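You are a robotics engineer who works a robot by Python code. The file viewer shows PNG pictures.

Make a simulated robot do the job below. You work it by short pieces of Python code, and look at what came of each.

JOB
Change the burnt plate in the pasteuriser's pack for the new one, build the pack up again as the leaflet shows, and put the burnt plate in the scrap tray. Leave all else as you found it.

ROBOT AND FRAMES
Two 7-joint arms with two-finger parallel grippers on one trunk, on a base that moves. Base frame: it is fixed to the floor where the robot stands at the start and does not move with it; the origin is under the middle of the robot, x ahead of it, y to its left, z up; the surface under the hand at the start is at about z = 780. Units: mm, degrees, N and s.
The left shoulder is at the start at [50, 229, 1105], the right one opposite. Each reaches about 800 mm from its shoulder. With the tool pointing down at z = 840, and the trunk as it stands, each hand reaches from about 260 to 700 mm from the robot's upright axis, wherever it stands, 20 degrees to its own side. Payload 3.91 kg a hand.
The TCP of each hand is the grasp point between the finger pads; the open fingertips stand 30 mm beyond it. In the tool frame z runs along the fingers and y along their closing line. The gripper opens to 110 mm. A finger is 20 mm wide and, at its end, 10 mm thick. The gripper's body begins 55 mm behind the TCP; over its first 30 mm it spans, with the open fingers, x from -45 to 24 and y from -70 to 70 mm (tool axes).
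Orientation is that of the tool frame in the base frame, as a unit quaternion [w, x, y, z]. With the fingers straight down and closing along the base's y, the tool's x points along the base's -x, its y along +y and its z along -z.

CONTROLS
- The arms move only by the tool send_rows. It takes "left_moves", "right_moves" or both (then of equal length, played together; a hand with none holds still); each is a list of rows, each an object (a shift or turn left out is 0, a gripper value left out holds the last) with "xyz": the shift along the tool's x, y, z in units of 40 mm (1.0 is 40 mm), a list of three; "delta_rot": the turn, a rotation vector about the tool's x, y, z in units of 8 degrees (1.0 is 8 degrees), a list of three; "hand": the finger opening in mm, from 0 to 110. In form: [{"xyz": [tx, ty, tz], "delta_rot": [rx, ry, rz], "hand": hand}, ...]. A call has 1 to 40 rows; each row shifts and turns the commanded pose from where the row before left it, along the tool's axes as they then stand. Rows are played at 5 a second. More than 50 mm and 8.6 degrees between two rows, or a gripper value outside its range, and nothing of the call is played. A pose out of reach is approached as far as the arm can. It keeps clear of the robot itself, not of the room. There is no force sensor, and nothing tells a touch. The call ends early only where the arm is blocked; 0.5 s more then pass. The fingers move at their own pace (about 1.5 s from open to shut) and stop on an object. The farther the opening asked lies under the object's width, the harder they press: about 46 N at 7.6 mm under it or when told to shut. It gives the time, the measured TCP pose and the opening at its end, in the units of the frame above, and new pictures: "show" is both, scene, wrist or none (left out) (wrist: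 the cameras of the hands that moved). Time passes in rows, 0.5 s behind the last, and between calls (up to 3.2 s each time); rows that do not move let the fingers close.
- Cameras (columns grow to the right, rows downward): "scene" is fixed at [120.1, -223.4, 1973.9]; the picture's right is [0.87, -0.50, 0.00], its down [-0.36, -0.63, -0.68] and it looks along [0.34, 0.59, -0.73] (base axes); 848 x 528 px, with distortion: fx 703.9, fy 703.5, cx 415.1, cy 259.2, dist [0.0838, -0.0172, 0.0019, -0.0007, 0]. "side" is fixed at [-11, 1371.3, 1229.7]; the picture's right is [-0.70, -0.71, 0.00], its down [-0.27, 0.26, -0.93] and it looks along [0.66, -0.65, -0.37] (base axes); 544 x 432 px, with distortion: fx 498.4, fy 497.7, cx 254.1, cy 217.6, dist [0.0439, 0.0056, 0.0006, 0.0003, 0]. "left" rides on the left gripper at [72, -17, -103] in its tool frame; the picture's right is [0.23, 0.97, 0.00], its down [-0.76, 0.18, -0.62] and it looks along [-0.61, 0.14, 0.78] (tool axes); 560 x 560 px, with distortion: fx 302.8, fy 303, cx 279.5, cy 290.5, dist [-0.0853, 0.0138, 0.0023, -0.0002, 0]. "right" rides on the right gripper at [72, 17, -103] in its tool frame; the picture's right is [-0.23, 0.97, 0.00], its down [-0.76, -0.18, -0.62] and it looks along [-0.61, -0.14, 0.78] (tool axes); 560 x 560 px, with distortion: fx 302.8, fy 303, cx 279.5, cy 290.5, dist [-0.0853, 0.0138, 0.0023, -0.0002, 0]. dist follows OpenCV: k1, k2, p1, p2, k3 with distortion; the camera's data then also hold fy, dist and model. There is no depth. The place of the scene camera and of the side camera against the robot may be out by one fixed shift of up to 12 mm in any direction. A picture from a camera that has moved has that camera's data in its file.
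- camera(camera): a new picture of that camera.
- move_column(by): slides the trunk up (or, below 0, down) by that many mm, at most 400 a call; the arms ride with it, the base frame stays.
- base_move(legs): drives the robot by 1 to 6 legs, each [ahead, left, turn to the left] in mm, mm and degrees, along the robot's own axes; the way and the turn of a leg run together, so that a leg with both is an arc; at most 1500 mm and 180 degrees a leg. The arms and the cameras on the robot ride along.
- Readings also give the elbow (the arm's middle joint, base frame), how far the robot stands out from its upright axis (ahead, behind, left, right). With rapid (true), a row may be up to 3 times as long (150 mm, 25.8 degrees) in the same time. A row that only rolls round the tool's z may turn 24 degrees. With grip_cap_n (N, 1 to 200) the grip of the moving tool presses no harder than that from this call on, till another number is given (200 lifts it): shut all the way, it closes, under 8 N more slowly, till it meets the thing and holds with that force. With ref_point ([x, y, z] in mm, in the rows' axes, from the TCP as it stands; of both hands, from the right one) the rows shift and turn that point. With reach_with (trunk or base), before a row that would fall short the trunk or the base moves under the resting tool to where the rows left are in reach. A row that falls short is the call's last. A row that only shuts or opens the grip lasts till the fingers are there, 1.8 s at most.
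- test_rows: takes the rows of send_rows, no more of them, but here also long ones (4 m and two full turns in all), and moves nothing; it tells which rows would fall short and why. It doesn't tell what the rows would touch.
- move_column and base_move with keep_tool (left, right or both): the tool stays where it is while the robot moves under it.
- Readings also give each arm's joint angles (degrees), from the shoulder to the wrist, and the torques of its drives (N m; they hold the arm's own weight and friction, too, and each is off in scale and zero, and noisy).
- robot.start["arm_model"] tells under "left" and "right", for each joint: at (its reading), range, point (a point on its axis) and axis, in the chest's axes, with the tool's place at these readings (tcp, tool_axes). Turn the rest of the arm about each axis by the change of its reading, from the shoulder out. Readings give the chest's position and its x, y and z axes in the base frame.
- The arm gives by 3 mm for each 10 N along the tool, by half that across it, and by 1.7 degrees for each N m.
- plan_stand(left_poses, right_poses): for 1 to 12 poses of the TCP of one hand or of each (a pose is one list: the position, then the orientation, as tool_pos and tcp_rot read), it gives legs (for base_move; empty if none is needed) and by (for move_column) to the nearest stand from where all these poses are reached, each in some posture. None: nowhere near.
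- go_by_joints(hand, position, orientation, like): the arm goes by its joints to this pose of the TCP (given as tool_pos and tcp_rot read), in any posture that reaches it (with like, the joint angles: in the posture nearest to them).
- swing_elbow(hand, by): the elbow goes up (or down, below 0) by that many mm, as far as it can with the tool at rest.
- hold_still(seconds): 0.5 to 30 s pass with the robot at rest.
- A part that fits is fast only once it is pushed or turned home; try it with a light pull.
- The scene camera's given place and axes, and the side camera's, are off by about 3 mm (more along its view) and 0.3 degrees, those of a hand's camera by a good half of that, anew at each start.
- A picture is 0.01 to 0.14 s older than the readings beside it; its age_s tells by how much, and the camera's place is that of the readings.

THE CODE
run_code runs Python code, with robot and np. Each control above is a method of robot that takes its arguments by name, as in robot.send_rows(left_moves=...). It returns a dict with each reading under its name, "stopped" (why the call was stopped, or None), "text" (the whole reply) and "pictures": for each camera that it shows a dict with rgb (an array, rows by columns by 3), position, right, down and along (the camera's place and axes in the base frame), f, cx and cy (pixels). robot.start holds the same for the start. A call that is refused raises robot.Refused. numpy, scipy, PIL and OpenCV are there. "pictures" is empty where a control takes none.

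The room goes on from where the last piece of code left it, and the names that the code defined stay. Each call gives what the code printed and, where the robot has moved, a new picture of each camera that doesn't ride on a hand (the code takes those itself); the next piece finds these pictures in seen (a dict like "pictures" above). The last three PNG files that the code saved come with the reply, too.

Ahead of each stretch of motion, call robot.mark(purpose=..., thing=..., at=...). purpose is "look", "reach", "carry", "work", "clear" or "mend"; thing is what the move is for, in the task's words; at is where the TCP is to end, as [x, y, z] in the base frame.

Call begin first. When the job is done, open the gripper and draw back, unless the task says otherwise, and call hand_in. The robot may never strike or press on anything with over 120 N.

Request:
begin()

```text
The code runs in /workdir/runs/start0.
time: 0.0
left_tool_pos: [336.9, 437.4, 956.6]
left_tcp_rot: [-0.001, 0.0, 1.0, 0.0]
left_grip_width: 109.9
left_joint angles: [-4.9, 81.7, 18.7, 115.9, 88.4, -106.0, 24.0]
left_joint torques: [6.68, 11.54, 6.84, 0.69, 0.08, -0.03, 0.03]
left_elbow: [66.8, 536.3, 1065.6]
right_tool_pos: [480.5, 19.3, 1005.9]
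right_tcp_rot: [0.0, 0.0, 1.0, -0.001]
right_grip_width: 110.2
right_joint angles: [82.3, 2.9, -61.2, 76.2, 74.5, -115.2, 67.8]
right_joint torques: [19.06, -0.68, 6.15, 2.53, 0.16, -0.03, -0.11]
right_elbow: [359.4, -228.4, 1072.5]
trunk travel left (down, up): [-325.0, 178.0]
robot x, y, heading: [0.6, -3.1, 0.1]
stands out: [525.0, 295.0, 600.0, 296.0]
chest position: [-0.3, -0.5, 1104.6]
chest axes: [[1.0, 0.0, 0.0], [0.0, 1.0, 0.0], [0.0, 0.0, 1.0]]
at 0 s; pictures: scene, side
```

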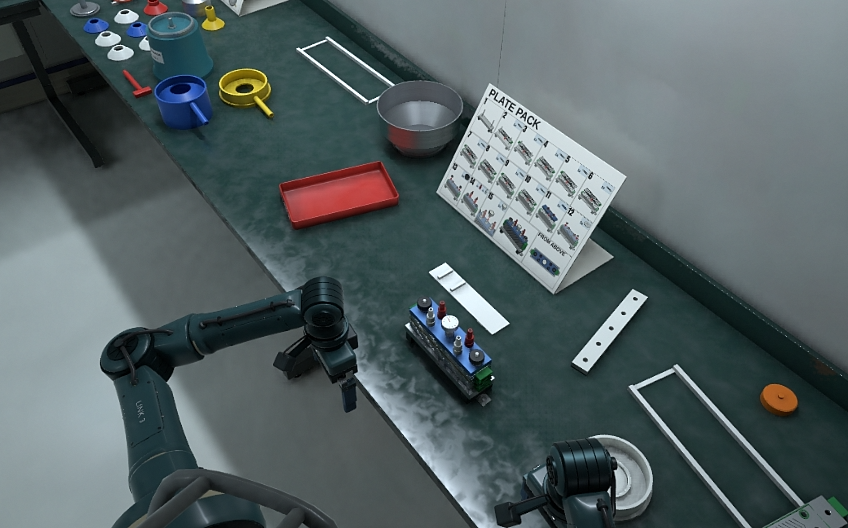

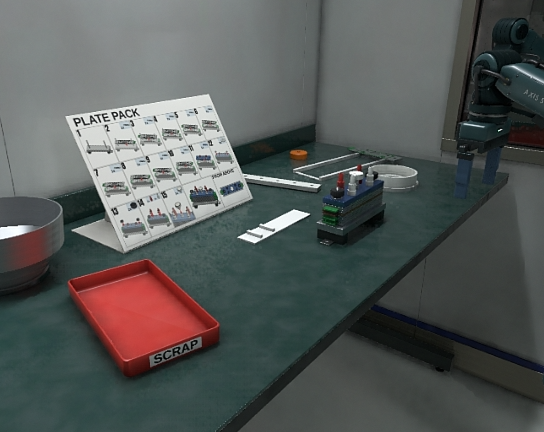

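```python
import cv2, json
from PIL import Image
print({k:(v if k not in('pictures',) else list(v.keys())) for k,v in robot.start.items()})
P=robot.start['pictures']
for k,v in P.items():
    print(k,{a:b for a,b in v.items() if a!='rgb'})
def crop(img,x0,y0,x1,y1,s,name):
    im=Image.fromarray(img[y0:y1,x0:x1]).resize(((x1-x0)*s,(y1-y0)*s),Image.LANCZOS); im.save(name)
crop(P['scene']['rgb'],420,70,650,310,5,'a.png')
crop(P['scene']['rgb'],380,240,540,420,6,'b.png')
crop(P['side']['rgb'],220,140,420,270,6,'c.png')
```

```text
{'stopped': None, 'text': 'time: 0.0\nleft_tool_pos: [336.9, 437.4, 956.6]\nleft_tcp_rot: [-0.001, 0.0, 1.0, 0.0]\nleft_grip_width: 109.9\nleft_joint angles: [-4.9, 81.7, 18.7, 115.9, 88.4, -106.0, 24.0]\nleft_joint torques: [6.68, 11.54, 6.84, 0.69, 0.08, -0.03, 0.03]\nleft_elbow: [66.8, 536.3, 1065.6]\nright_tool_pos: [480.5, 19.3, 1005.9]\nright_tcp_rot: [0.0, 0.0, 1.0, -0.001]\nright_grip_width: 110.2\nright_joint angles: [82.3, 2.9, -61.2, 76.2, 74.5, -115.2, 67.8]\nright_joint torques: [19.06, -0.68, 6.15, 2.53, 0.16, -0.03, -0.11]\nright_elbow: [359.4, -228.4, 1072.5]\ntrunk travel left (down, up): [-325.0, 178.0]\nrobot x, y, heading: [0.6, -3.1, 0.1]\nstands out: [525.0, 295.0, 600.0, 296.0]\nchest position: [-0.3, -0.5, 1104.6]\nchest axes: [[1.0, 0.0, 0.0], [0.0, 1.0, 0.0], [0.0, 0.0, 1.0]]', 'time': 0.0, 'left_tool_pos': [336.9, 437.4, 956.6], 'left_tcp_rot': [-0.001, 0.0, 1.0, 0.0], 'left_grip_width': 109.9, 'left_joint angles': [-4.9, 81.7, 18.7, 115.9, 88.4, -106.0, 24.0], 'left_joint torques': [6.68, 11.54, 6.84, 0.69, 0.08, -0.03, 0.03], 'left_elbow': [66.8, 536.3, 1065.6], 'right_tool_pos': [480.5, 19.3, 1005.9], 'right_tcp_rot': [0.0, 0.0, 1.0, -0.001], 'right_grip_width': 110.2, 'right_joint angles': [82.3, 2.9, -61.2, 76.2, 74.5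, -115.2, 67.8], 'right_joint torques': [19.06, -0.68, 6.15, 2.53, 0.16, -0.03, -0.11], 'right_elbow': [359.4, -228.4, 1072.5], 'trunk travel left (down, up)': [-325.0, 178.0], 'robot x, y, heading': [0.6, -3.1, 0.1], 'stands out': [525.0, 295.0, 600.0, 296.0], 'chest position': [-0.3, -0.5, 1104.6], 'chest axes': [[1.0, 0.0, 0.0], [0.0, 1.0, 0.0], [0.0, 0.0, 1.0]], 'pictures': ['scene', 'right', 'left', 'side'], 'arm_model': {'left': {'at': [-4.89, 81.67, 18.71, 115.9, 88.38, -105.96, 23.96], 'range': [[-66.0, 170.0], [-23.0, 147.0], [-147.0, 147.0], [2.0, 144.0], [-164.0, 164.0], [-115.0, 115.0], [-172.0, 172.0]], 'point': [[50.0, 164.6, 0.0], [50.0, 229.0, 0.0], [48.9, 321.0, -13.4], [65.6, 536.7, -40.1], [158.2, 517.4, -14.2], [337.4, 437.7, 41.9], [337.4, 437.7, -13.1]], 'axis': [[0.0, -1.0, 0.0], [0.9964, 0.0, -0.0853], [0.0124, -0.9894, 0.1444], [0.2397, -0.1373, -0.9611], [-0.8786, 0.3904, -0.2749], [-0.406, -0.9139, -0.0001], [0.0, -0.0001, 1.0]], 'slides': [False, False, False, False, False, False, False], 'tcp': [337.4, 437.8, -148.1], 'tool_axes': [[-1.0, -0.0001, 0.0], [-0.0001, 1.0, 0.0001], [0.0, 0.0001, -1.0]]}, 'right': {'at': [82.3, 2.91, -61.24, 76.18, 74.47, -115.17, 67.81], 'range': [[-66.0, 170.0], [-23.0, 147.0], [-147.0, 147.0], [2.0, 144.0], [-164.0, 164.0], [-115.0, 115.0], [-172.0, 172.0]], 'point': [[50.0, -164.6, 0.0], [50.0, -229.0, 0.0], [142.0, -233.7, -12.4], [359.0, -227.2, -32.1], [410.5, -151.9, 3.9], [480.2, 19.0, 90.7], [480.2, 19.0, 35.7]], 'axis': [[0.0, -1.0, 0.0], [-0.134, 0.0, -0.991], [0.9897, -0.0507, -0.1338], [0.0933, -0.4805, 0.872], [0.3418, 0.8381, 0.4252], [0.926, -0.3776, -0.0001], [-0.0001, 0.0, -1.0]], 'slides': [False, False, False, False, False, False, False], 'tcp': [480.2, 19.0, -99.3], 'tool_axes': [[-1.0, -0.0001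, 0.0001], [-0.0001, 1.0, 0.0], [-0.0001, 0.0, -1.0]]}}}
scene {'position': array([ 120.1, -223.4, 1973.9]), 'right': array([ 0.8664, -0.4994,  0.    ]), 'down': array([-0.365 , -0.6331, -0.6826]), 'along': array([ 0.3409,  0.5914, -0.7308]), 'f': 703.9, 'cx': 415.1, 'cy': 259.2, 'fy': 703.5, 'dist': array([ 0.0838, -0.0172,  0.0019, -0.0007,  0.    ]), 'model': 'radial', 'age_s': 0.032}
right {'position': array([ 407. ,   35.8, 1108.5]), 'right': array([2.287e-01, 9.736e-01, 2.000e-04]), 'down': array([ 0.7622, -0.1791,  0.622 ]), 'along': array([ 0.6057, -0.1421, -0.7829]), 'f': 302.8, 'cx': 279.5, 'cy': 290.5, 'fy': 303.0, 'dist': array([-0.0853,  0.0138,  0.0023, -0.0002,  0.    ]), 'model': 'radial', 'age_s': 0.031}
left {'position': array([ 265.6,  421.6, 1060.3]), 'right': array([-2.273e-01,  9.738e-01, -7.000e-04]), 'down': array([0.7606, 0.178 , 0.6243]), 'along': array([ 0.6081,  0.1414, -0.7811]), 'f': 302.8, 'cx': 279.5, 'cy': 290.5, 'fy': 303.0, 'dist': array([-0.0853,  0.0138,  0.0023, -0.0002,  0.    ]), 'model': 'radial', 'age_s': 0.035}
side {'position': array([ -11. , 1371.3, 1229.7]), 'right': array([-0.7017, -0.7125,  0.    ]), 'down': array([-0.2651,  0.2611, -0.9282]), 'along': array([ 0.6613, -0.6513, -0.3721]), 'f': 498.4, 'cx': 254.1, 'cy': 217.6, 'fy': 497.7, 'dist': array([0.0439, 0.0056, 0.0006, 0.0003, 0.    ]), 'model': 'radial', 'age_s': 0.035}
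at 0 s; pictures: a.png, b.png, c.png
```

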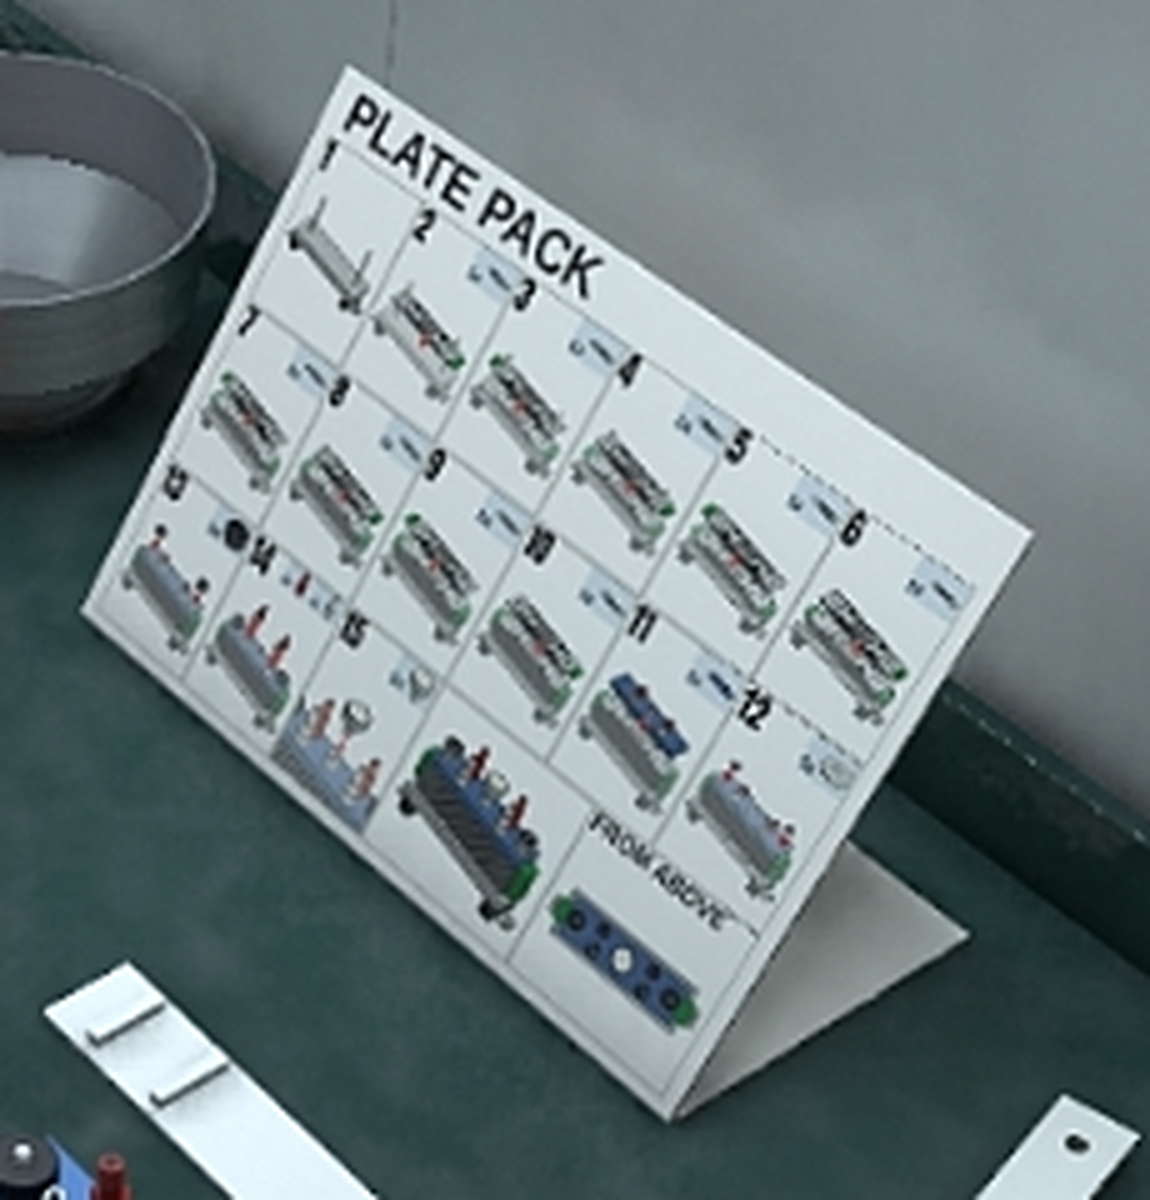

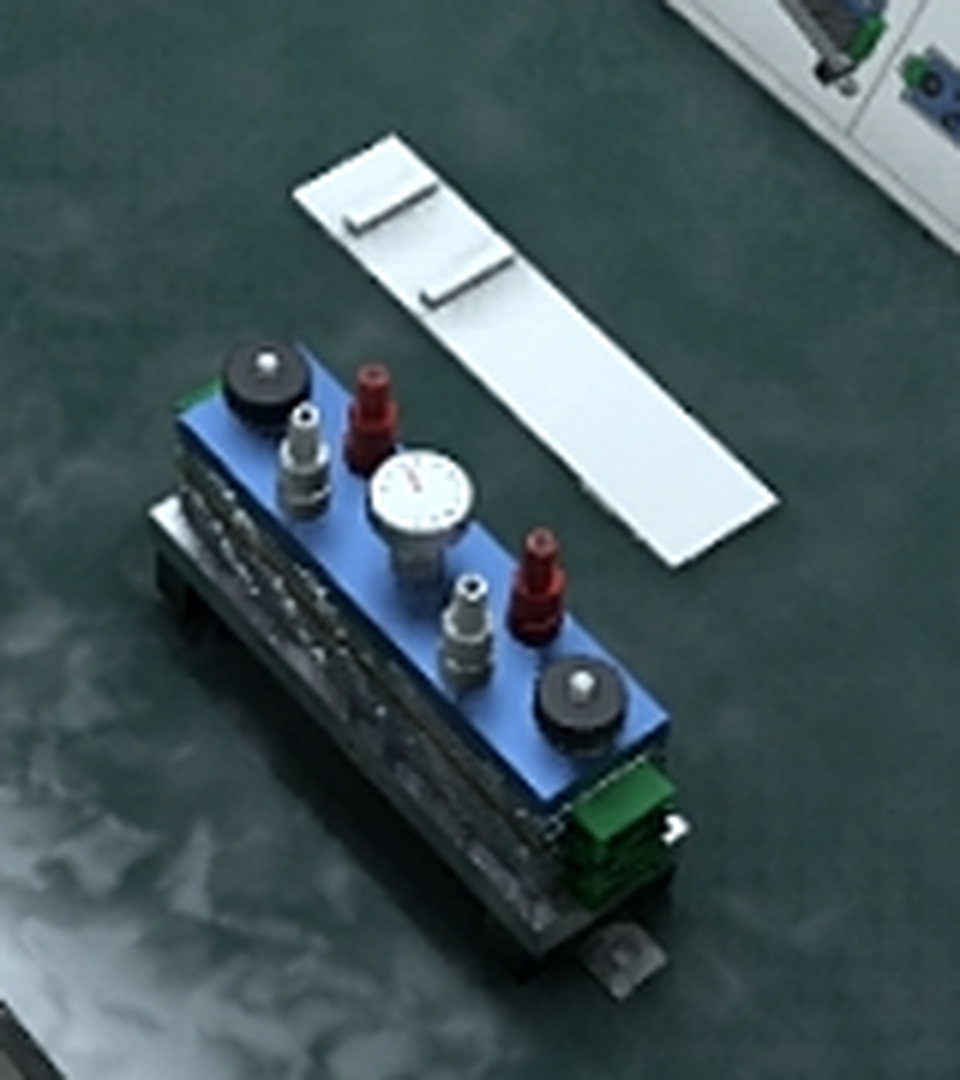

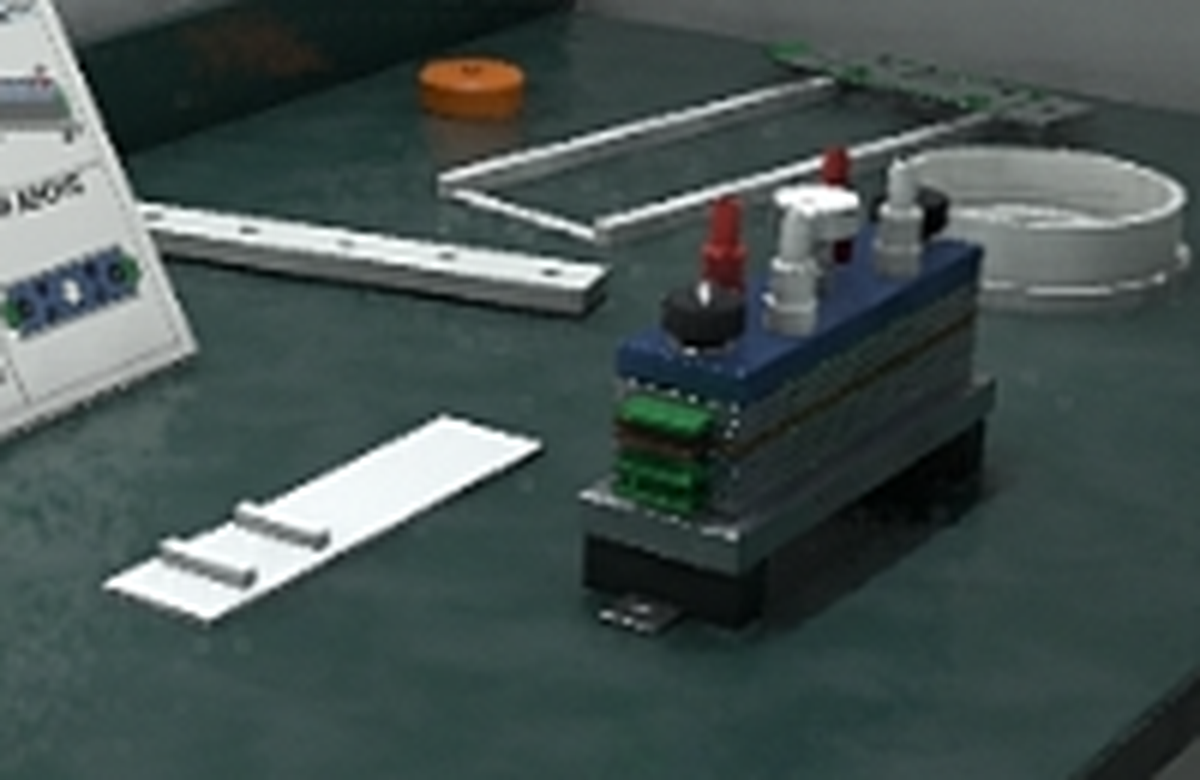

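```python
Image.fromarray(P['left']['rgb']).resize((1120,1120),Image.LANCZOS).save('a.png')
Image.fromarray(P['right']['rgb']).resize((1120,1120),Image.LANCZOS).save('b.png')
crop(P['side']['rgb'],60,85,260,260,6,'c.png')
```

```text
at 0 s; pictures: a.png, b.png, c.png
```

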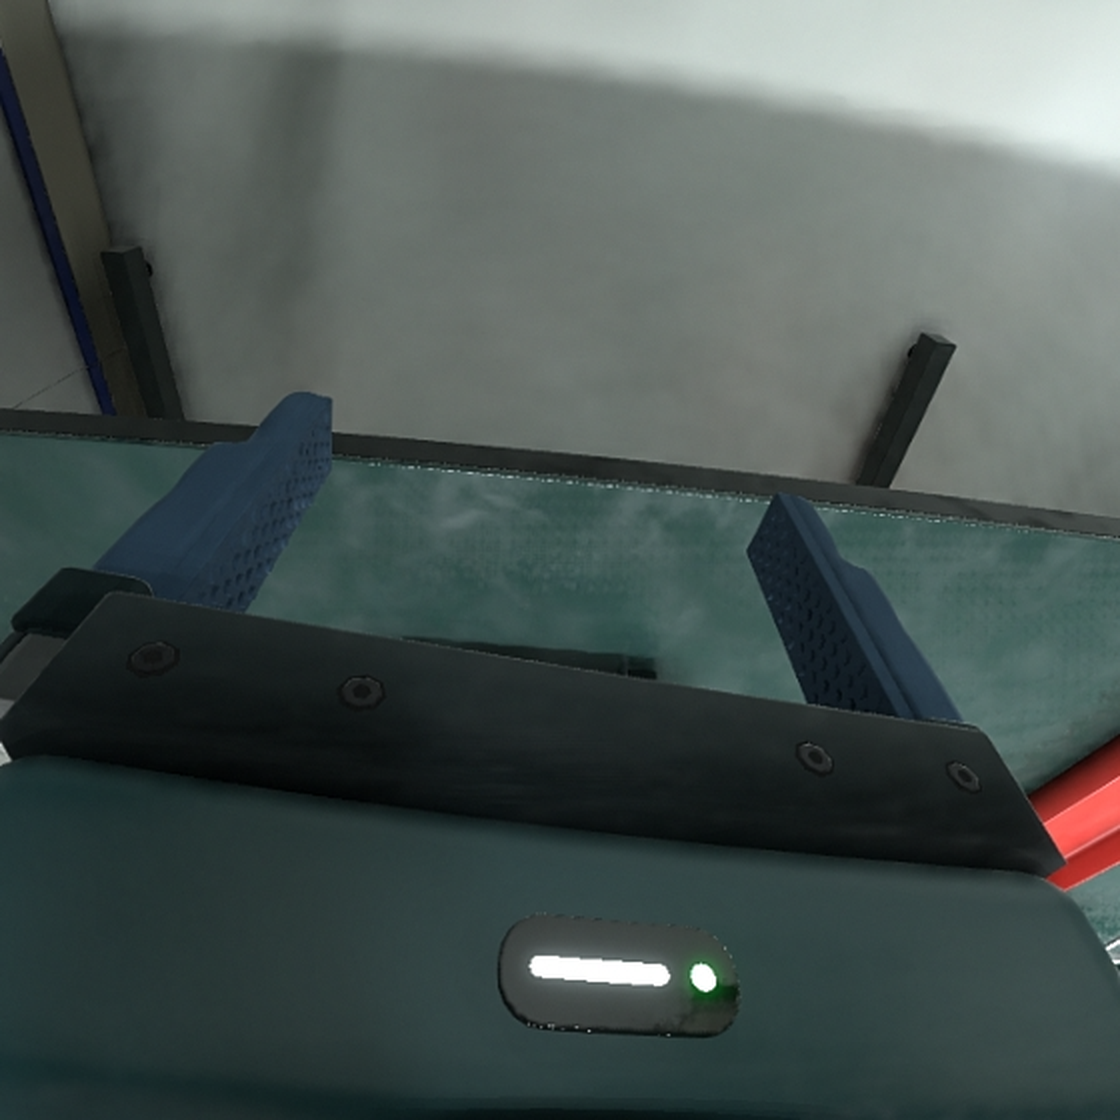

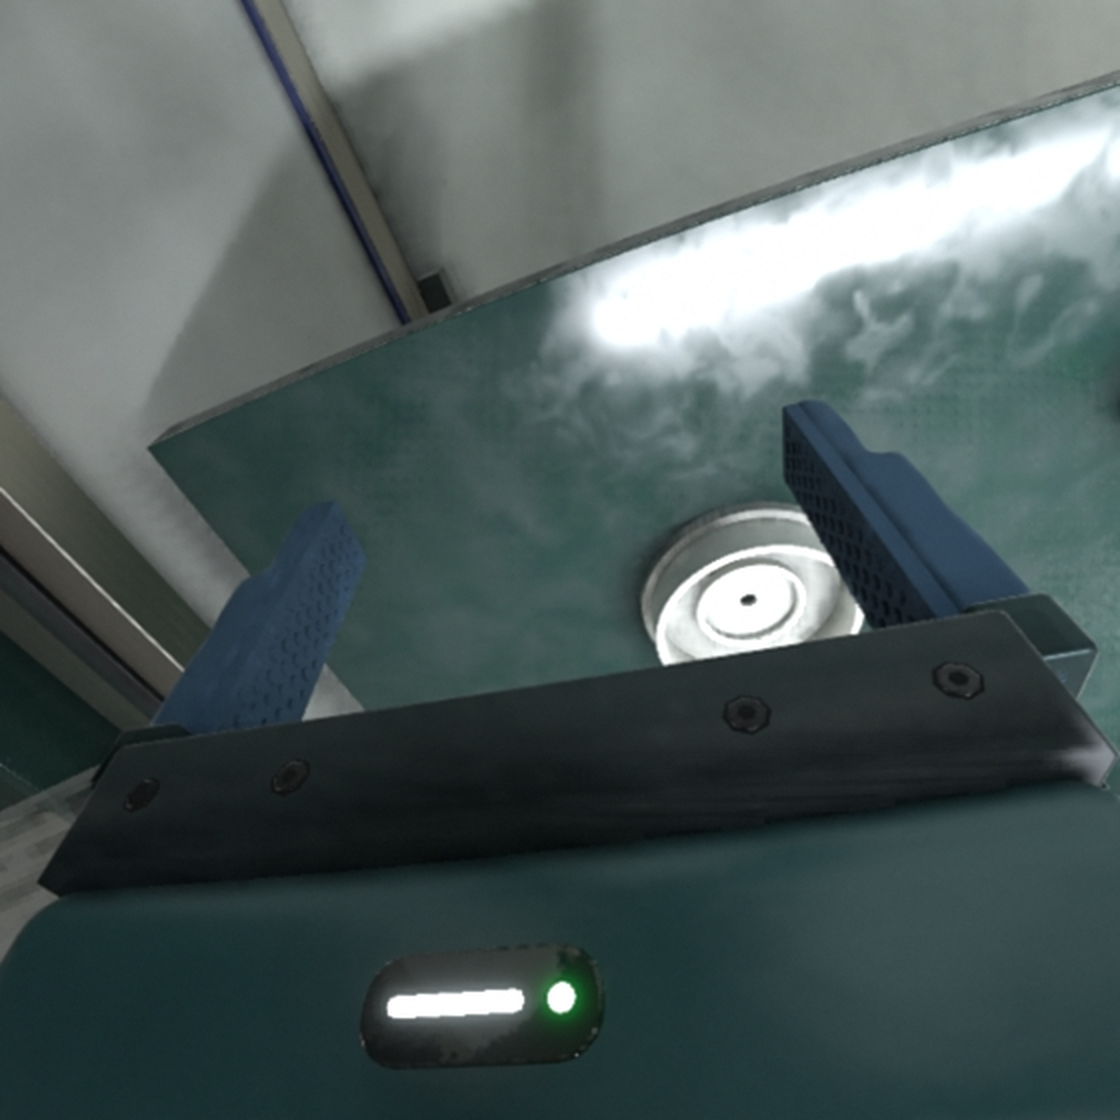

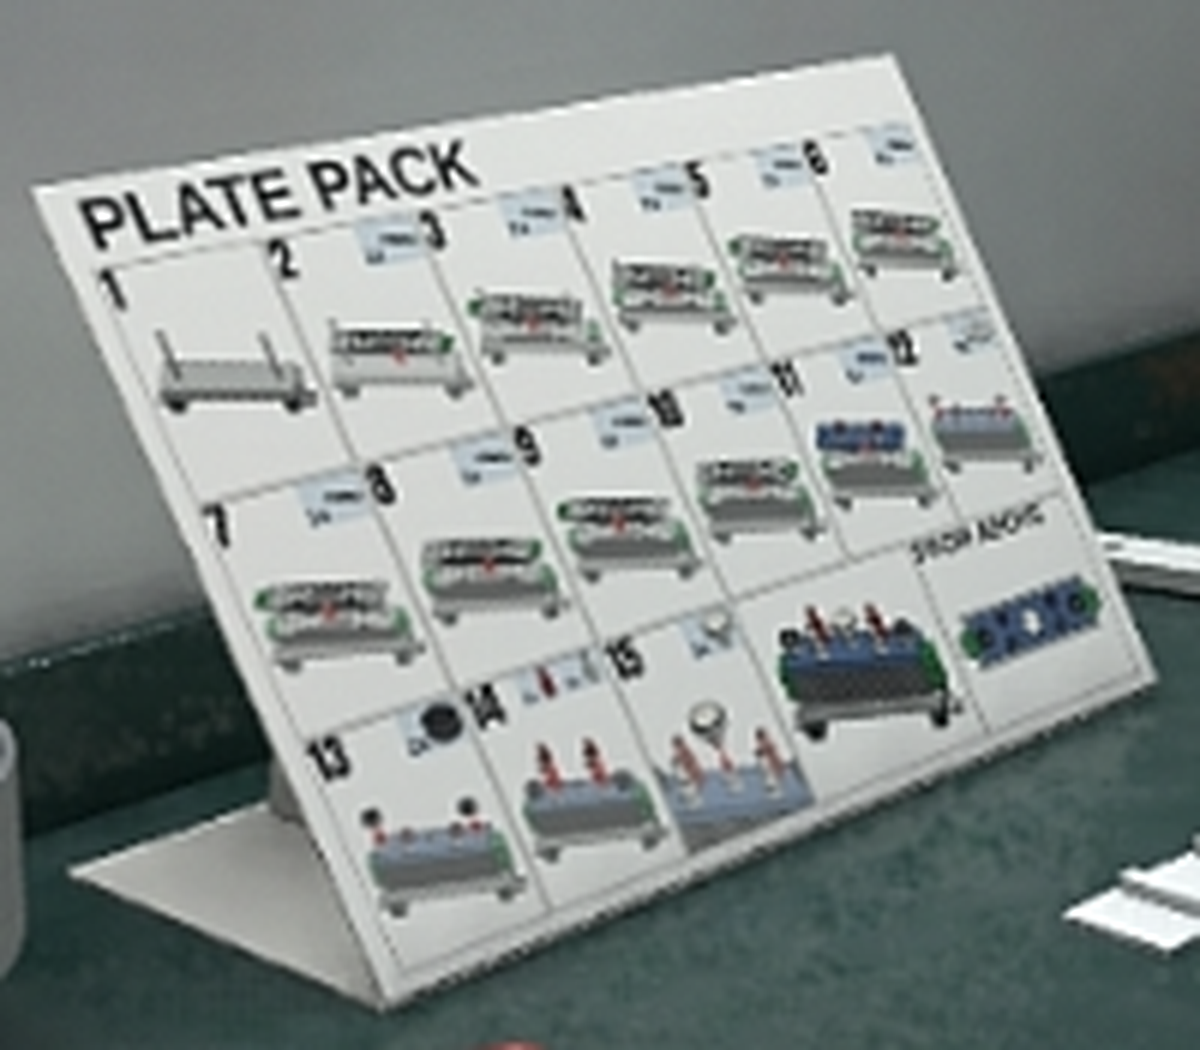

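```python
from scipy.spatial.transform import Rotation as Rot
def Kof(c): return np.array([[c['f'],0,c['cx']],[0,c.get('fy',c['f']),c['cy']],[0,0,1.]])
def Rof(c): return np.array([c['right'],c['down'],c['along']],float)
def proj(c,X):
    X=np.atleast_2d(np.array(X,float)); Xc=(X-np.array(c['position']))@Rof(c).T
    x=Xc[:,0]/Xc[:,2]; y=Xc[:,1]/Xc[:,2]; k1,k2,p1,p2,k3=c['dist']; r2=x*x+y*y
    d=1+k1*r2+k2*r2*r2+k3*r2**3
    xd=x*d+2*p1*x*y+p2*(r2+2*x*x); yd=y*d+p1*(r2+2*y*y)+2*p2*x*y
    return np.stack([c['f']*xd+c['cx'],c.get('fy',c['f'])*yd+c['cy']],1)
def ray(c,uv):
    p=cv2.undistortPointsIter(np.array([[uv]],float),Kof(c),np.array(c['dist'],float),None,None,(cv2.TERM_CRITERIA_COUNT|cv2.TERM_CRITERIA_EPS,50,1e-9))[0,0]
    d=np.array([p[0],p[1],1])@Rof(c); return np.array(c['position'],float),d/np.linalg.norm(d)
def onz(c,uv,z):
    o,d=ray(c,uv); return o+d*(z-o[2])/d[2]
def tri(*obs):
    A=np.zeros((3,3));b=np.zeros(3);rs=[]
    for c,uv in obs:
        o,d=ray(c,uv); M=np.eye(3)-np.outer(d,d); A+=M;b+=M@o; rs.append((o,M))
    X=np.linalg.solve(A,b); return X,[round(float(np.linalg.norm(M@(X-o))),1) for o,M in rs]
def plane_view(c,O,U,V,w,h,s):
    uu,vv=np.meshgrid(np.arange(int(w*s))/s,np.arange(int(h*s))/s)
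    X=np.array(O,float)+uu[...,None]*np.array(U,float)+vv[...,None]*np.array(V,float)
    p=proj(c,X.reshape(-1,3)).reshape(uu.shape+(2,)).astype(np.float32)
    return cv2.remap(c['rgb'],p[...,0],p[...,1],cv2.INTER_CUBIC)
def top(c,z,x0,x1,y0,y1,s,step=50,grid=True):
    im=plane_view(c,[x1,y1,z],[0,-1,0],[-1,0,0],y1-y0,x1-x0,s).copy()
    if grid:
        for x in np.arange(np.ceil(x0/step)*step,x1,step):
            r=int((x1-x)*s); cv2.line(im,(0,r),(8,r),(255,255,0),1); cv2.putText(im,str(int(x)),(10,r+4),0,0.4,(255,255,0),1)
            for y in np.arange(np.ceil(y0/step)*step,y1,step):
                cv2.circle(im,(int((y1-y)*s),r),1,(255,255,0),-1)
        for y in np.arange(np.ceil(y0/step)*step,y1,step):
            q=int((y1-y)*s); cv2.line(im,(q,0),(q,8),(255,255,0),1); cv2.putText(im,str(int(y)),(q-12,20),0,0.4,(255,255,0),1)
    return im
def save(im,n): Image.fromarray(im).save(n)
save(top(P['scene'],780,350,1100,-350,1250,0.9,100),'a.png')
crop(P['scene']['rgb'],700,440,848,528,8,'b.png')
crop(P['side']['rgb'],330,135,430,195,12,'c.png')
np.set_printoptions(precision=1,suppress=True)
def S(u,v,x0,y0,s): return (x0+(u+.5)/s-.5,y0+(v+.5)/s-.5)
for n,a,b in [('studL',(267,362),(704,290)),('dial',(421,490),(817,197)),('redL',(373,373),(729,200)),('redR',(541,538),(837,150)),('whL',(305,413),(795,207)),('whR',(470,586),(900,160)),('cornerNL',(178,418),(745,375)),('cornerNR',(548,805),(980,247)),('stripNL',(293,193),(207,622)),('stripFL',(392,133),(104,585)),('stripNR',(675,568),(543,443)),('stripFR',(781,499),(445,416))]:
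    print(n,tri((P['scene'],S(*a,380,240,6)),(P['side'],S(*b,220,140,6))))
```

```text
studL (array([581.8, 543.1, 896. ]), [1.3, 1.3])
dial (array([591.2, 462.7, 911. ]), [1.0, 1.0])
redL (array([599.7, 506.5, 917.6]), [1.4, 1.4])
redR (array([610.4, 423.4, 917.6]), [1.4, 1.4])
whL (array([572.6, 502.9, 919.2]), [0.2, 0.2])
whR (array([583. , 420. , 917.4]), [0.3, 0.3])
cornerNL (array([554.1, 553.6, 873.5]), [0.6, 0.6])
cornerNR (array([578.5, 364.7, 872. ]), [0.1, 0.1])
stripNL (array([681.4, 690.8, 782.2]), [1.3, 1.3])
stripFL (array([729.1, 697.1, 783.7]), [1.7, 1.7])
stripNR (array([707. , 471.8, 783.3]), [0.9, 0.9])
stripFR (array([755.8, 477.6, 783.9]), [1.5, 1.5])
at 0 s; pictures: a.png, b.png, c.png
```

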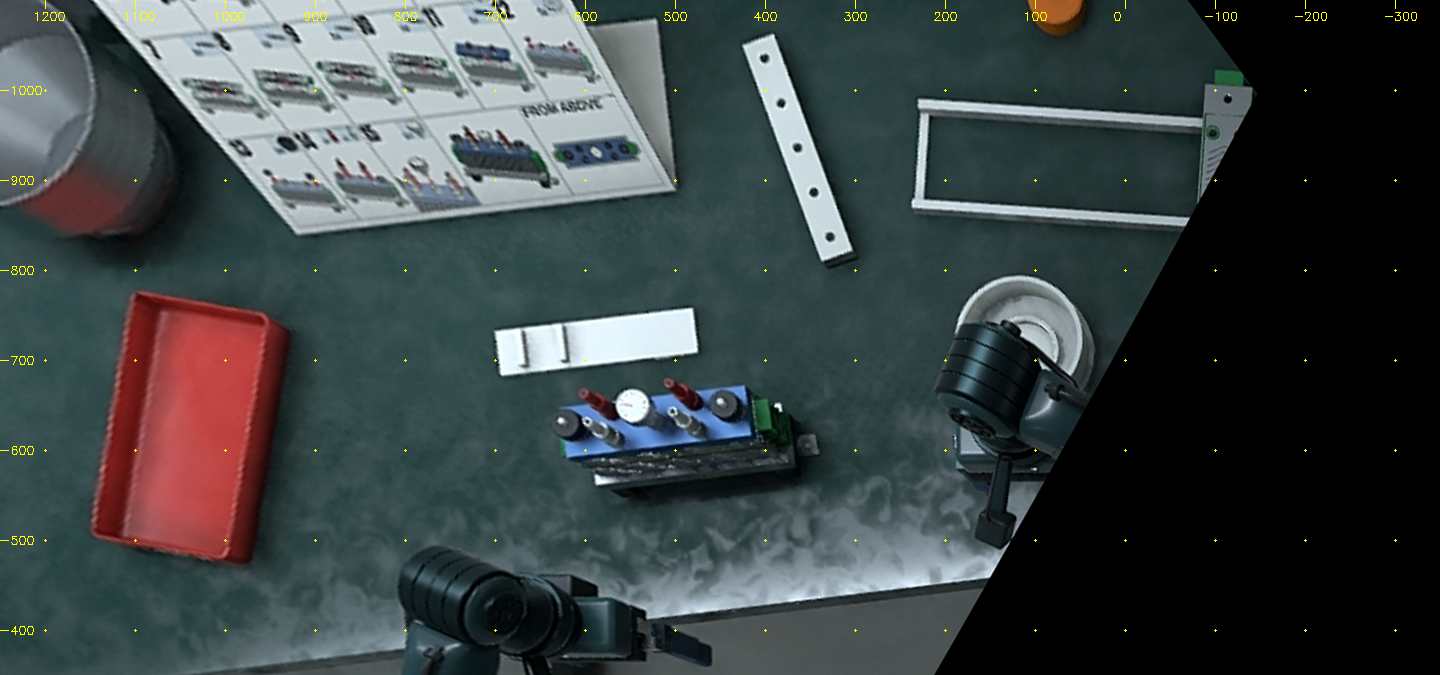

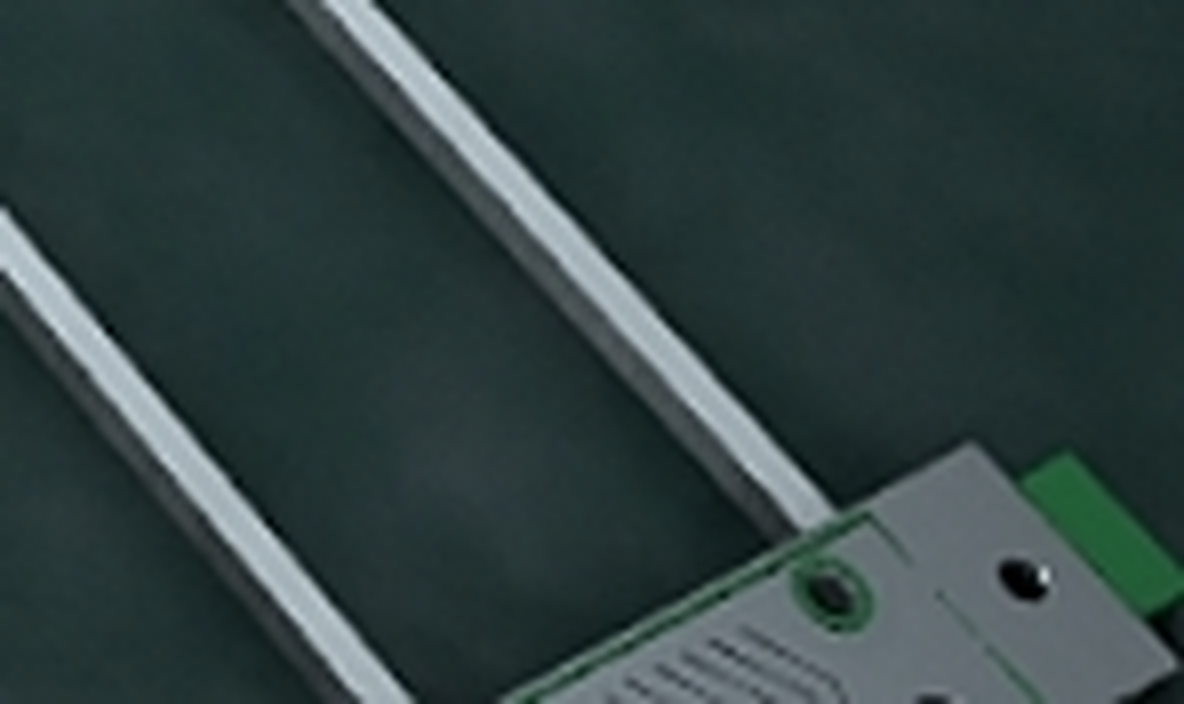

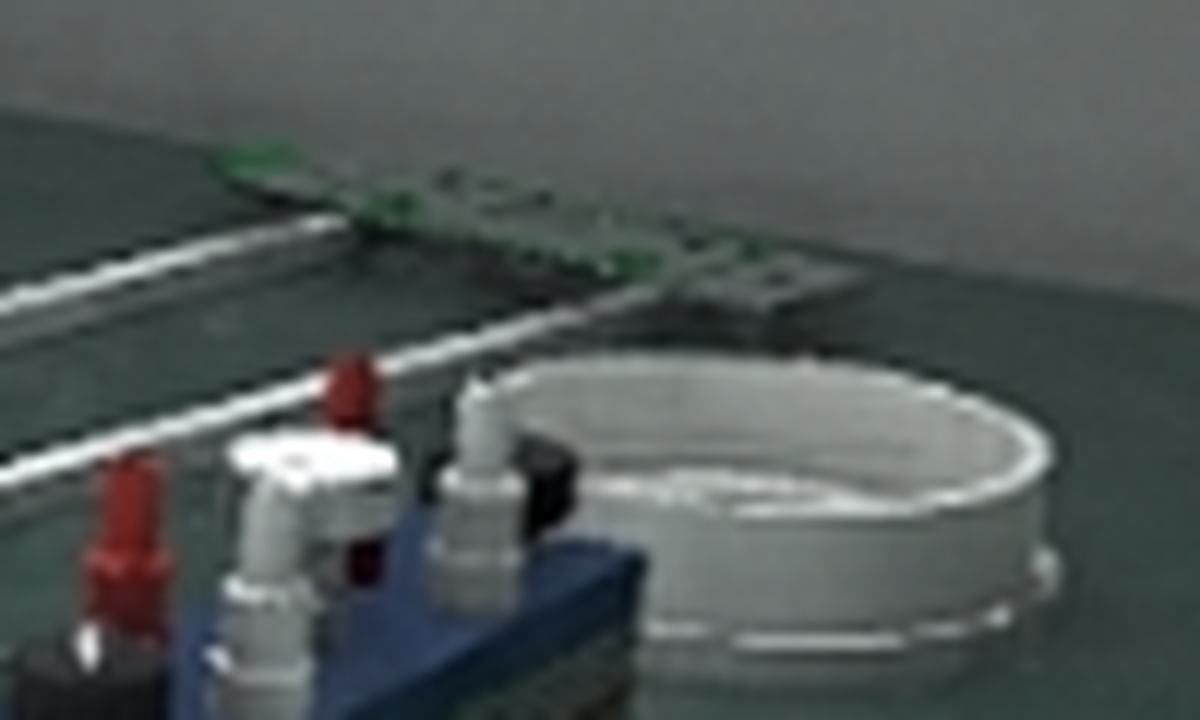

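```python
print('feet',onz(P['left'],(62,125),40),onz(P['left'],(468,168),40),onz(P['left'],(87,208),40),onz(P['left'],(440,243),40),onz(P['right'],(215,138),40))
print('edge',onz(P['left'],(200,231),780),onz(P['left'],(500,262),780),onz(P['right'],(75,223),780),onz(P['right'],(450,76),780),onz(P['right'],(180,352),780))
def qdown(yaw):
    R=Rot.from_euler('z',yaw,degrees=True)*Rot.from_quat([0,1,0,0]); q=R.as_quat(); return [float(q[3]),float(q[0]),float(q[1]),float(q[2])]
for x in [700,800,850,900,950,1000,1035,1100]:
    try:
        r=robot.plan_stand(right_poses=[[x,300,830]+qdown(7)])
        print(x,{k:v for k,v in r.items() if k in('legs','by','text')})
    except Exception as e: print(x,e)
save(top(P['scene'],780,200,1400,-400,2400,0.55,100),'a.png')
```

```text
feet [ 563.  -214.3   40. ] [ 396.8 1106.2   40. ] [ 842.1 -169.4   40. ] [ 683.1 1165.2   40. ] [ 562.  -217.9   40. ]
edge [425.8 374.5 780. ] [384.6 709.6 780. ] [ 500.9 -242.8  780. ] [449.  188.8 780. ] [ 750.8 -216.   780. ]
700 {'text': 'legs: [[225.0, 300.0, 0.0]]\nby: 0.0', 'legs': [[225.0, 300.0, 0.0]], 'by': 0.0}
800 {'text': 'legs: [[300.0, 225.0, 0.0], [0.0, 0.0, 15.0]]\nby: -100.0', 'legs': [[300.0, 225.0, 0.0], [0.0, 0.0, 15.0]], 'by': -100.0}
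850 {'text': 'legs: [[225.0, 375.0, 0.0], [0.0, 0.0, 30.0]]\nby: -100.0', 'legs': [[225.0, 375.0, 0.0], [0.0, 0.0, 30.0]], 'by': -100.0}
900 {'text': 'legs: [[225.0, 225.0, 0.0], [0.0, 0.0, 60.0]]\nby: -100.0', 'legs': [[225.0, 225.0, 0.0], [0.0, 0.0, 60.0]], 'by': -100.0}
950 {'text': 'legs: [[225.0, 300.0, 0.0], [0.0, 0.0, 60.0]]\nby: -100.0', 'legs': [[225.0, 300.0, 0.0], [0.0, 0.0, 60.0]], 'by': -100.0}
1000 {'text': 'legs: [[225.0, 300.0, 0.0], [0.0, 0.0, 60.0]]\nby: -100.0', 'legs': [[225.0, 300.0, 0.0], [0.0, 0.0, 60.0]], 'by': -100.0}
1035 {'text': 'legs: None\nby: None', 'legs': None, 'by': None}
1100 {'text': 'legs: None\nby: None', 'legs': None, 'by': None}
at 0 s; pictures: scene, side, a.png
```

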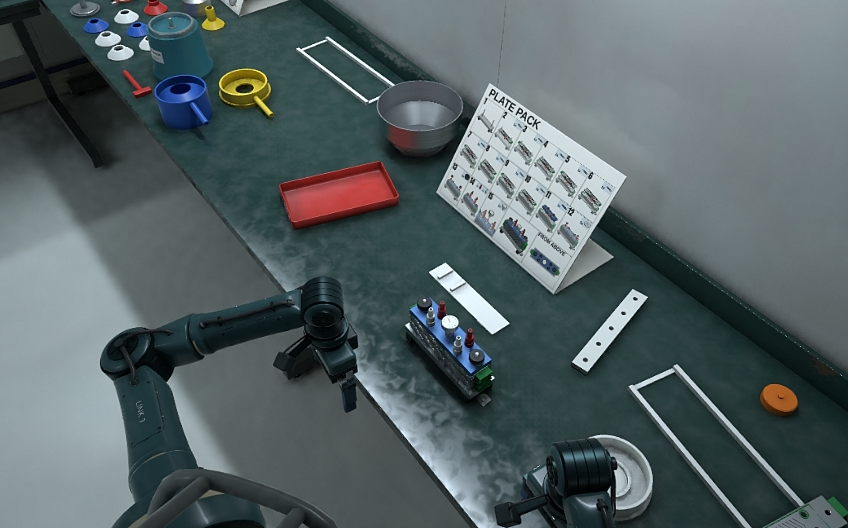

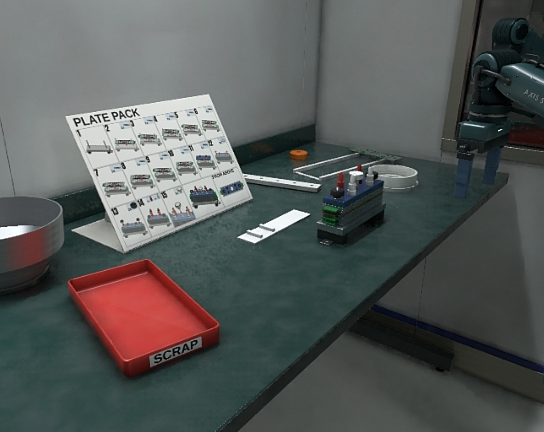

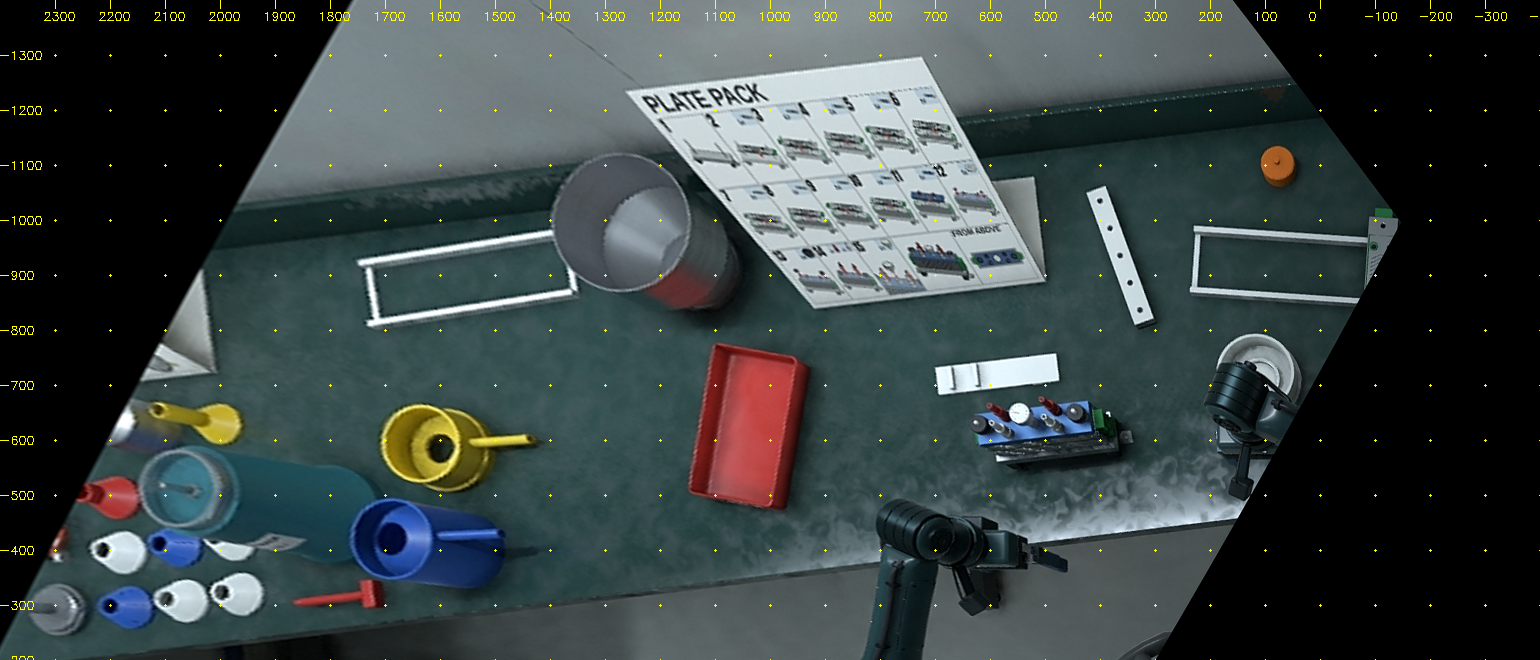

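```python
import time
AM=robot.start['arm_model']
def Rz(a): return Rot.from_euler('z',a,degrees=True).as_matrix()
def Ry(a): return Rot.from_euler('y',a,degrees=True).as_matrix()
def Rx(a): return Rot.from_euler('x',a,degrees=True).as_matrix()
RD=np.diag([-1.,1,-1])
def ori(yaw,tilt=0,roll=0): return Rz(yaw)@Ry(-tilt)@Rx(roll)@RD   # tilt>0: fingers point ahead (along yaw)
def q2R(q): return Rot.from_quat([q[1],q[2],q[3],q[0]]).as_matrix()
def R2q(R):
    q=Rot.from_matrix(R).as_quat(); return [float(q[3]),float(q[0]),float(q[1]),float(q[2])]
def fk(h,q,full=False):
    m=AM[h]; R=np.eye(3); t=np.zeros(3); pts=[];axs=[]
    for i in range(7):
        a=np.array(m['axis'][i]); a=a/np.linalg.norm(a); p=np.array(m['point'][i])
        pts.append(R@p+t); axs.append(R@a)
        Ri=Rot.from_rotvec(a*np.radians(q[i]-m['at'][i])).as_matrix()
        t=R@(p-Ri@p)+t; R=R@Ri
    p=R@np.array(m['tcp'])+t; Rt=R@np.array(m['tool_axes']).T
    return (p,Rt,np.array(pts),np.array(axs)) if full else (p,Rt)
def ik(h,p,R,q0,it=100,mg=3):
    rg=np.array(AM[h]['range']); q=np.array(q0,float)
    for k in range(it):
        pp,RR,pts,axs=fk(h,q,True)
        e=np.r_[p-pp,200*Rot.from_matrix(R@RR.T).as_rotvec()]
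        if np.linalg.norm(e)<0.2: break
        J=np.vstack([np.cross(axs,pp-pts).T,200*axs.T])
        free=np.ones(7,bool)
        for _ in range(3):
            Jf=J*free; dq=np.degrees(Jf.T@np.linalg.solve(Jf@Jf.T+100*np.eye(6),e))
            bad=((q>=rg[:,1]-mg-1e-6)&(dq>0))|((q<=rg[:,0]+mg+1e-6)&(dq<0))
            if not bad.any(): break
            free&=~bad
        dq*=min(1,15/max(1e-9,np.abs(dq).max()))
        q=np.clip(q+dq,rg[:,0]+mg,rg[:,1]-mg)
    return q,float(np.linalg.norm(e))
def tochest(st,p,R):
    x,y,hd,z=st; Rb=Rz(hd); return Rb.T@(np.array(p,float)-[x,y,z]),Rb.T@R
def pose(p,R): return [float(a) for a in p]+R2q(R)
holes=[onz(P['scene'],uv,795) for uv in [(586,360),(599,343),(611,327),(623,312),(635,297)]]
print(np.array(holes))
print(tri((P['scene'],(586,360)),(P['side'],S(552,271,220,140,6))))
for k,(L,Rr) in enumerate([([[591,463,880]+R2q(ori(-83))],[[910,-115,830]+R2q(ori(0)),[591,463,880]+R2q(ori(97))]),
   ([[591,463,880]+R2q(ori(-83)),[600,1020,850]+R2q(ori(60))],[[910,-115,830]+R2q(ori(0)),[591,463,880]+R2q(ori(97))]),
   ([[591,463,880]+R2q(ori(-83))],[[910,-115,830]+R2q(ori(0)),[591,463,880]+R2q(ori(97)),[1022,393,840]+R2q(ori(20,30))]),
   (None,[[1022,393,840]+R2q(ori(20,0))]),(None,[[-900,393,840]+R2q(ori(180,0))]),(None,[[900,1500,840]+R2q(ori(0,0))])]):
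    kw={'right_poses':Rr}
    if L: kw['left_poses']=L
    r=robot.plan_stand(**kw); print(k,r['text'])
```

```text
[[ 829.3  319.   795. ]
 [ 879.4  338.8  795. ]
 [ 928.   358.4  795. ]
 [ 976.7  376.8  795. ]
 [1027.   395.9  795. ]]
(array([828.5, 318.7, 794.3]), [1.1, 1.1])
0 legs: [[300.0, 225.0, 0.0], [0.0, 0.0, 15.0]]
by: -100.0
1 legs: None
by: None
2 legs: None
by: None
3 legs: [[225.0, 300.0, 0.0], [0.0, 0.0, 90.0]]
by: 0.0
4 legs: [[-600.0, 300.0, 0.0]]
by: 0.0
5 legs: None
by: None
at 0 s; pictures: scene, side
```

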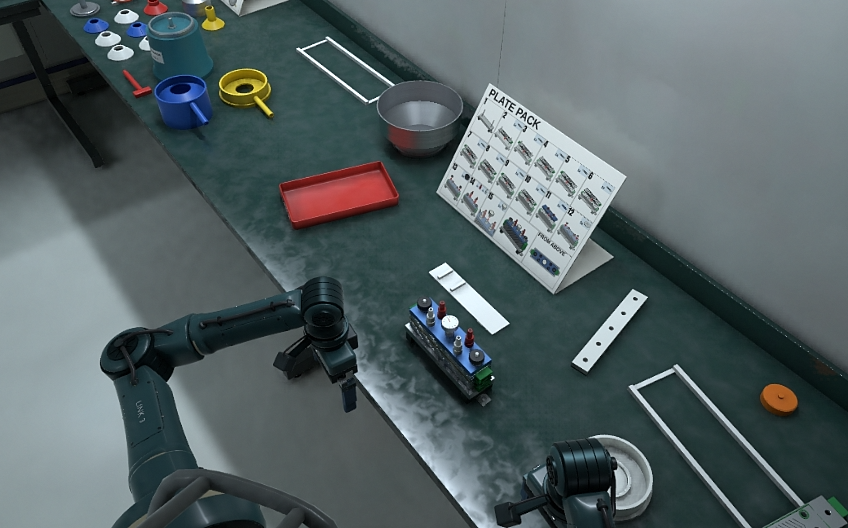

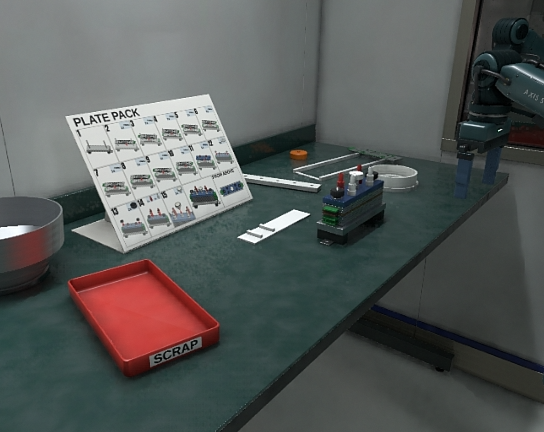

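```python
def swivel_solutions(h,p,R):
    # returns list of (q, elbow) from several seeds
    out=[]
    seeds={'left':[[-5,82,19,116,88,-106,24],[60,40,20,80,40,-90,0],[20,90,-20,100,90,-90,-90],[80,10,50,60,-70,-100,0],[40,50,0,80,0,60,0]],
           'right':[[82,3,-61,76,74,-115,68],[-5,82,-19,116,88,-106,24],[60,40,-40,80,60,-90,0],[30,60,-60,100,80,-90,90],[40,50,0,80,0,60,0]]}[h]
    for s in seeds:
        q,e=ik(h,p,R,s,60)
        if e<1: out.append(q)
    return out
# simple analytic check: shoulder-wrist distance
for h in ('left','right'):
    p,R,pts,axs=fk(h,AM[h]['at'],True)
    print(h,np.linalg.norm(pts[3]-pts[1]),np.linalg.norm(pts[5]-pts[3]),np.linalg.norm(pts[5]-p))
    for e in (2,10,20,30,40,60,120,135,144):
        q=np.array(AM[h]['at']);q[3]=e; p,R,pts,axs=fk(h,q,True); print(e,round(np.linalg.norm(pts[5]-pts[1])),end='; ')
    print()
def dsw(st,h,p,R):
    pc,Rc=tochest(st,p,R); w=pc-190*Rc[:,2]; return np.linalg.norm(w-[50,229 if h=='left' else -229,0])
for st in [(270,300,10,1105),(285,250,15,1105),(270,300,20,1105),(260,330,25,1105),(250,330,30,1105),(270,300,20,1160)]:
    print(st,'edge',round((425.8-st[0])*0.992+(374.5-st[1])*0.122))
    print('  L pack',[round(dsw(st,'left',p,ori(0))) for p in ([581,543,910],[601,383,910],[591,463,990],[712,640,815],[728,510,815])],'tray',round(dsw(st,'left',[600,1010,850],ori(60,0))))
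    print('  R pack',[round(dsw(st,'right',p,ori(0))) for p in ([581,543,910],[601,383,910],[728,510,815])],'holder',[round(dsw(st,'right',[p[0],p[1],840],ori(20,0))) for p in holes],[round(dsw(st,'right',[p[0],p[1],840],ori(20,30))) for p in holes],'rack',[round(dsw(st,'right',p,ori(0))) for p in ([920,180,820],[915,100,820],[905,-115,820])])
```

```text
left 310.6938364370945 300.6663266812564 190.00002631578766
2 611; 10 611; 20 608; 30 600; 40 587; 60 548; 120 340; 135 270; 144 227; 
right 310.66807045462525 300.63885311117053 190.0
2 611; 10 611; 20 608; 30 600; 40 587; 60 548; 120 340; 135 271; 144 227; 
(270, 300, 10, 1105) edge 164
  L pack [302, 355, 328, 456, 460] tray 577
  R pack [511, 385, 573] holder [531, 585, 637, 688, 741] [443, 496, 547, 598, 651] rack [577, 564, 589]
(285, 250, 15, 1105) edge 155
  L pack [313, 342, 326, 476, 466] tray 622
  R pack [536, 400, 585] holder [523, 575, 627, 678, 730] [437, 488, 538, 589, 641] rack [553, 534, 544]
(270, 300, 20, 1105) edge 164
  L pack [343, 392, 367, 496, 500] tray 602
  R pack [479, 348, 536] holder [491, 544, 596, 647, 701] [404, 456, 507, 558, 611] rack [539, 528, 562]
(260, 330, 25, 1105) edge 170
  L pack [373, 430, 401, 520, 531] tray 601
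  R pack [438, 311, 500] holder [468, 521, 573, 625, 678] [380, 433, 484, 535, 588] rack [528, 523, 573]
(250, 330, 30, 1105) edge 180
  L pack [402, 455, 429, 549, 560] tray 625
  R pack [423, 298, 487] holder [458, 511, 563, 615, 668] [371, 423, 474, 525, 578] rack [521, 519, 574]
(270, 300, 20, 1160) edge 164
  L pack [348, 396, 360, 510, 514] tray 611
  R pack [482, 353, 549] holder [502, 554, 605, 656, 709] [421, 471, 521, 570, 622] rack [551, 541, 574]
at 0 s; pictures: none, as the robot has not moved
```

```python
got={}
rng=np.random.default_rng(0)
t0=time.time()
for k in range(60):
    x=rng.uniform(820,1000); y=rng.uniform(-100,500)
    Lp=[rng.uniform(560,760),rng.uniform(400,800),880]
    try:
        r=robot.plan_stand(right_poses=[[x,y,830]+qdown(15)],left_poses=[Lp+qdown(0)])
    except Exception as e: print(e); continue
    if r['legs']:
        l=np.array(r['legs']).sum(0); got.setdefault(tuple(l)+(r['by'],),0); got[tuple(l)+(r['by'],)]+=1
    if time.time()-t0>100: break
for k in sorted(got): print([float(a) for a in k],got[k],'edge',round((425.8-k[0])*0.992+(374.5-k[1])*0.122))
```

```text
[225.0, 300.0, 30.0, -100.0] 1 edge 208
[225.0, 375.0, 30.0, -100.0] 2 edge 199
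[225.0, 450.0, 30.0, -100.0] 3 edge 190
[225.0, 525.0, 15.0, -100.0] 2 edge 181
[225.0, 525.0, 15.0, 0.0] 2 edge 181
[225.0, 525.0, 30.0, -100.0] 1 edge 181
[225.0, 600.0, 0.0, -100.0] 1 edge 172
[225.0, 600.0, 15.0, 0.0] 1 edge 172
[300.0, 75.0, 15.0, -100.0] 1 edge 161
[300.0, 150.0, 0.0, -100.0] 1 edge 152
[300.0, 150.0, 15.0, -100.0] 9 edge 152
[300.0, 225.0, 0.0, -100.0] 1 edge 143
[300.0, 225.0, 15.0, -100.0] 19 edge 143
at 0 s; pictures: scene, side
```

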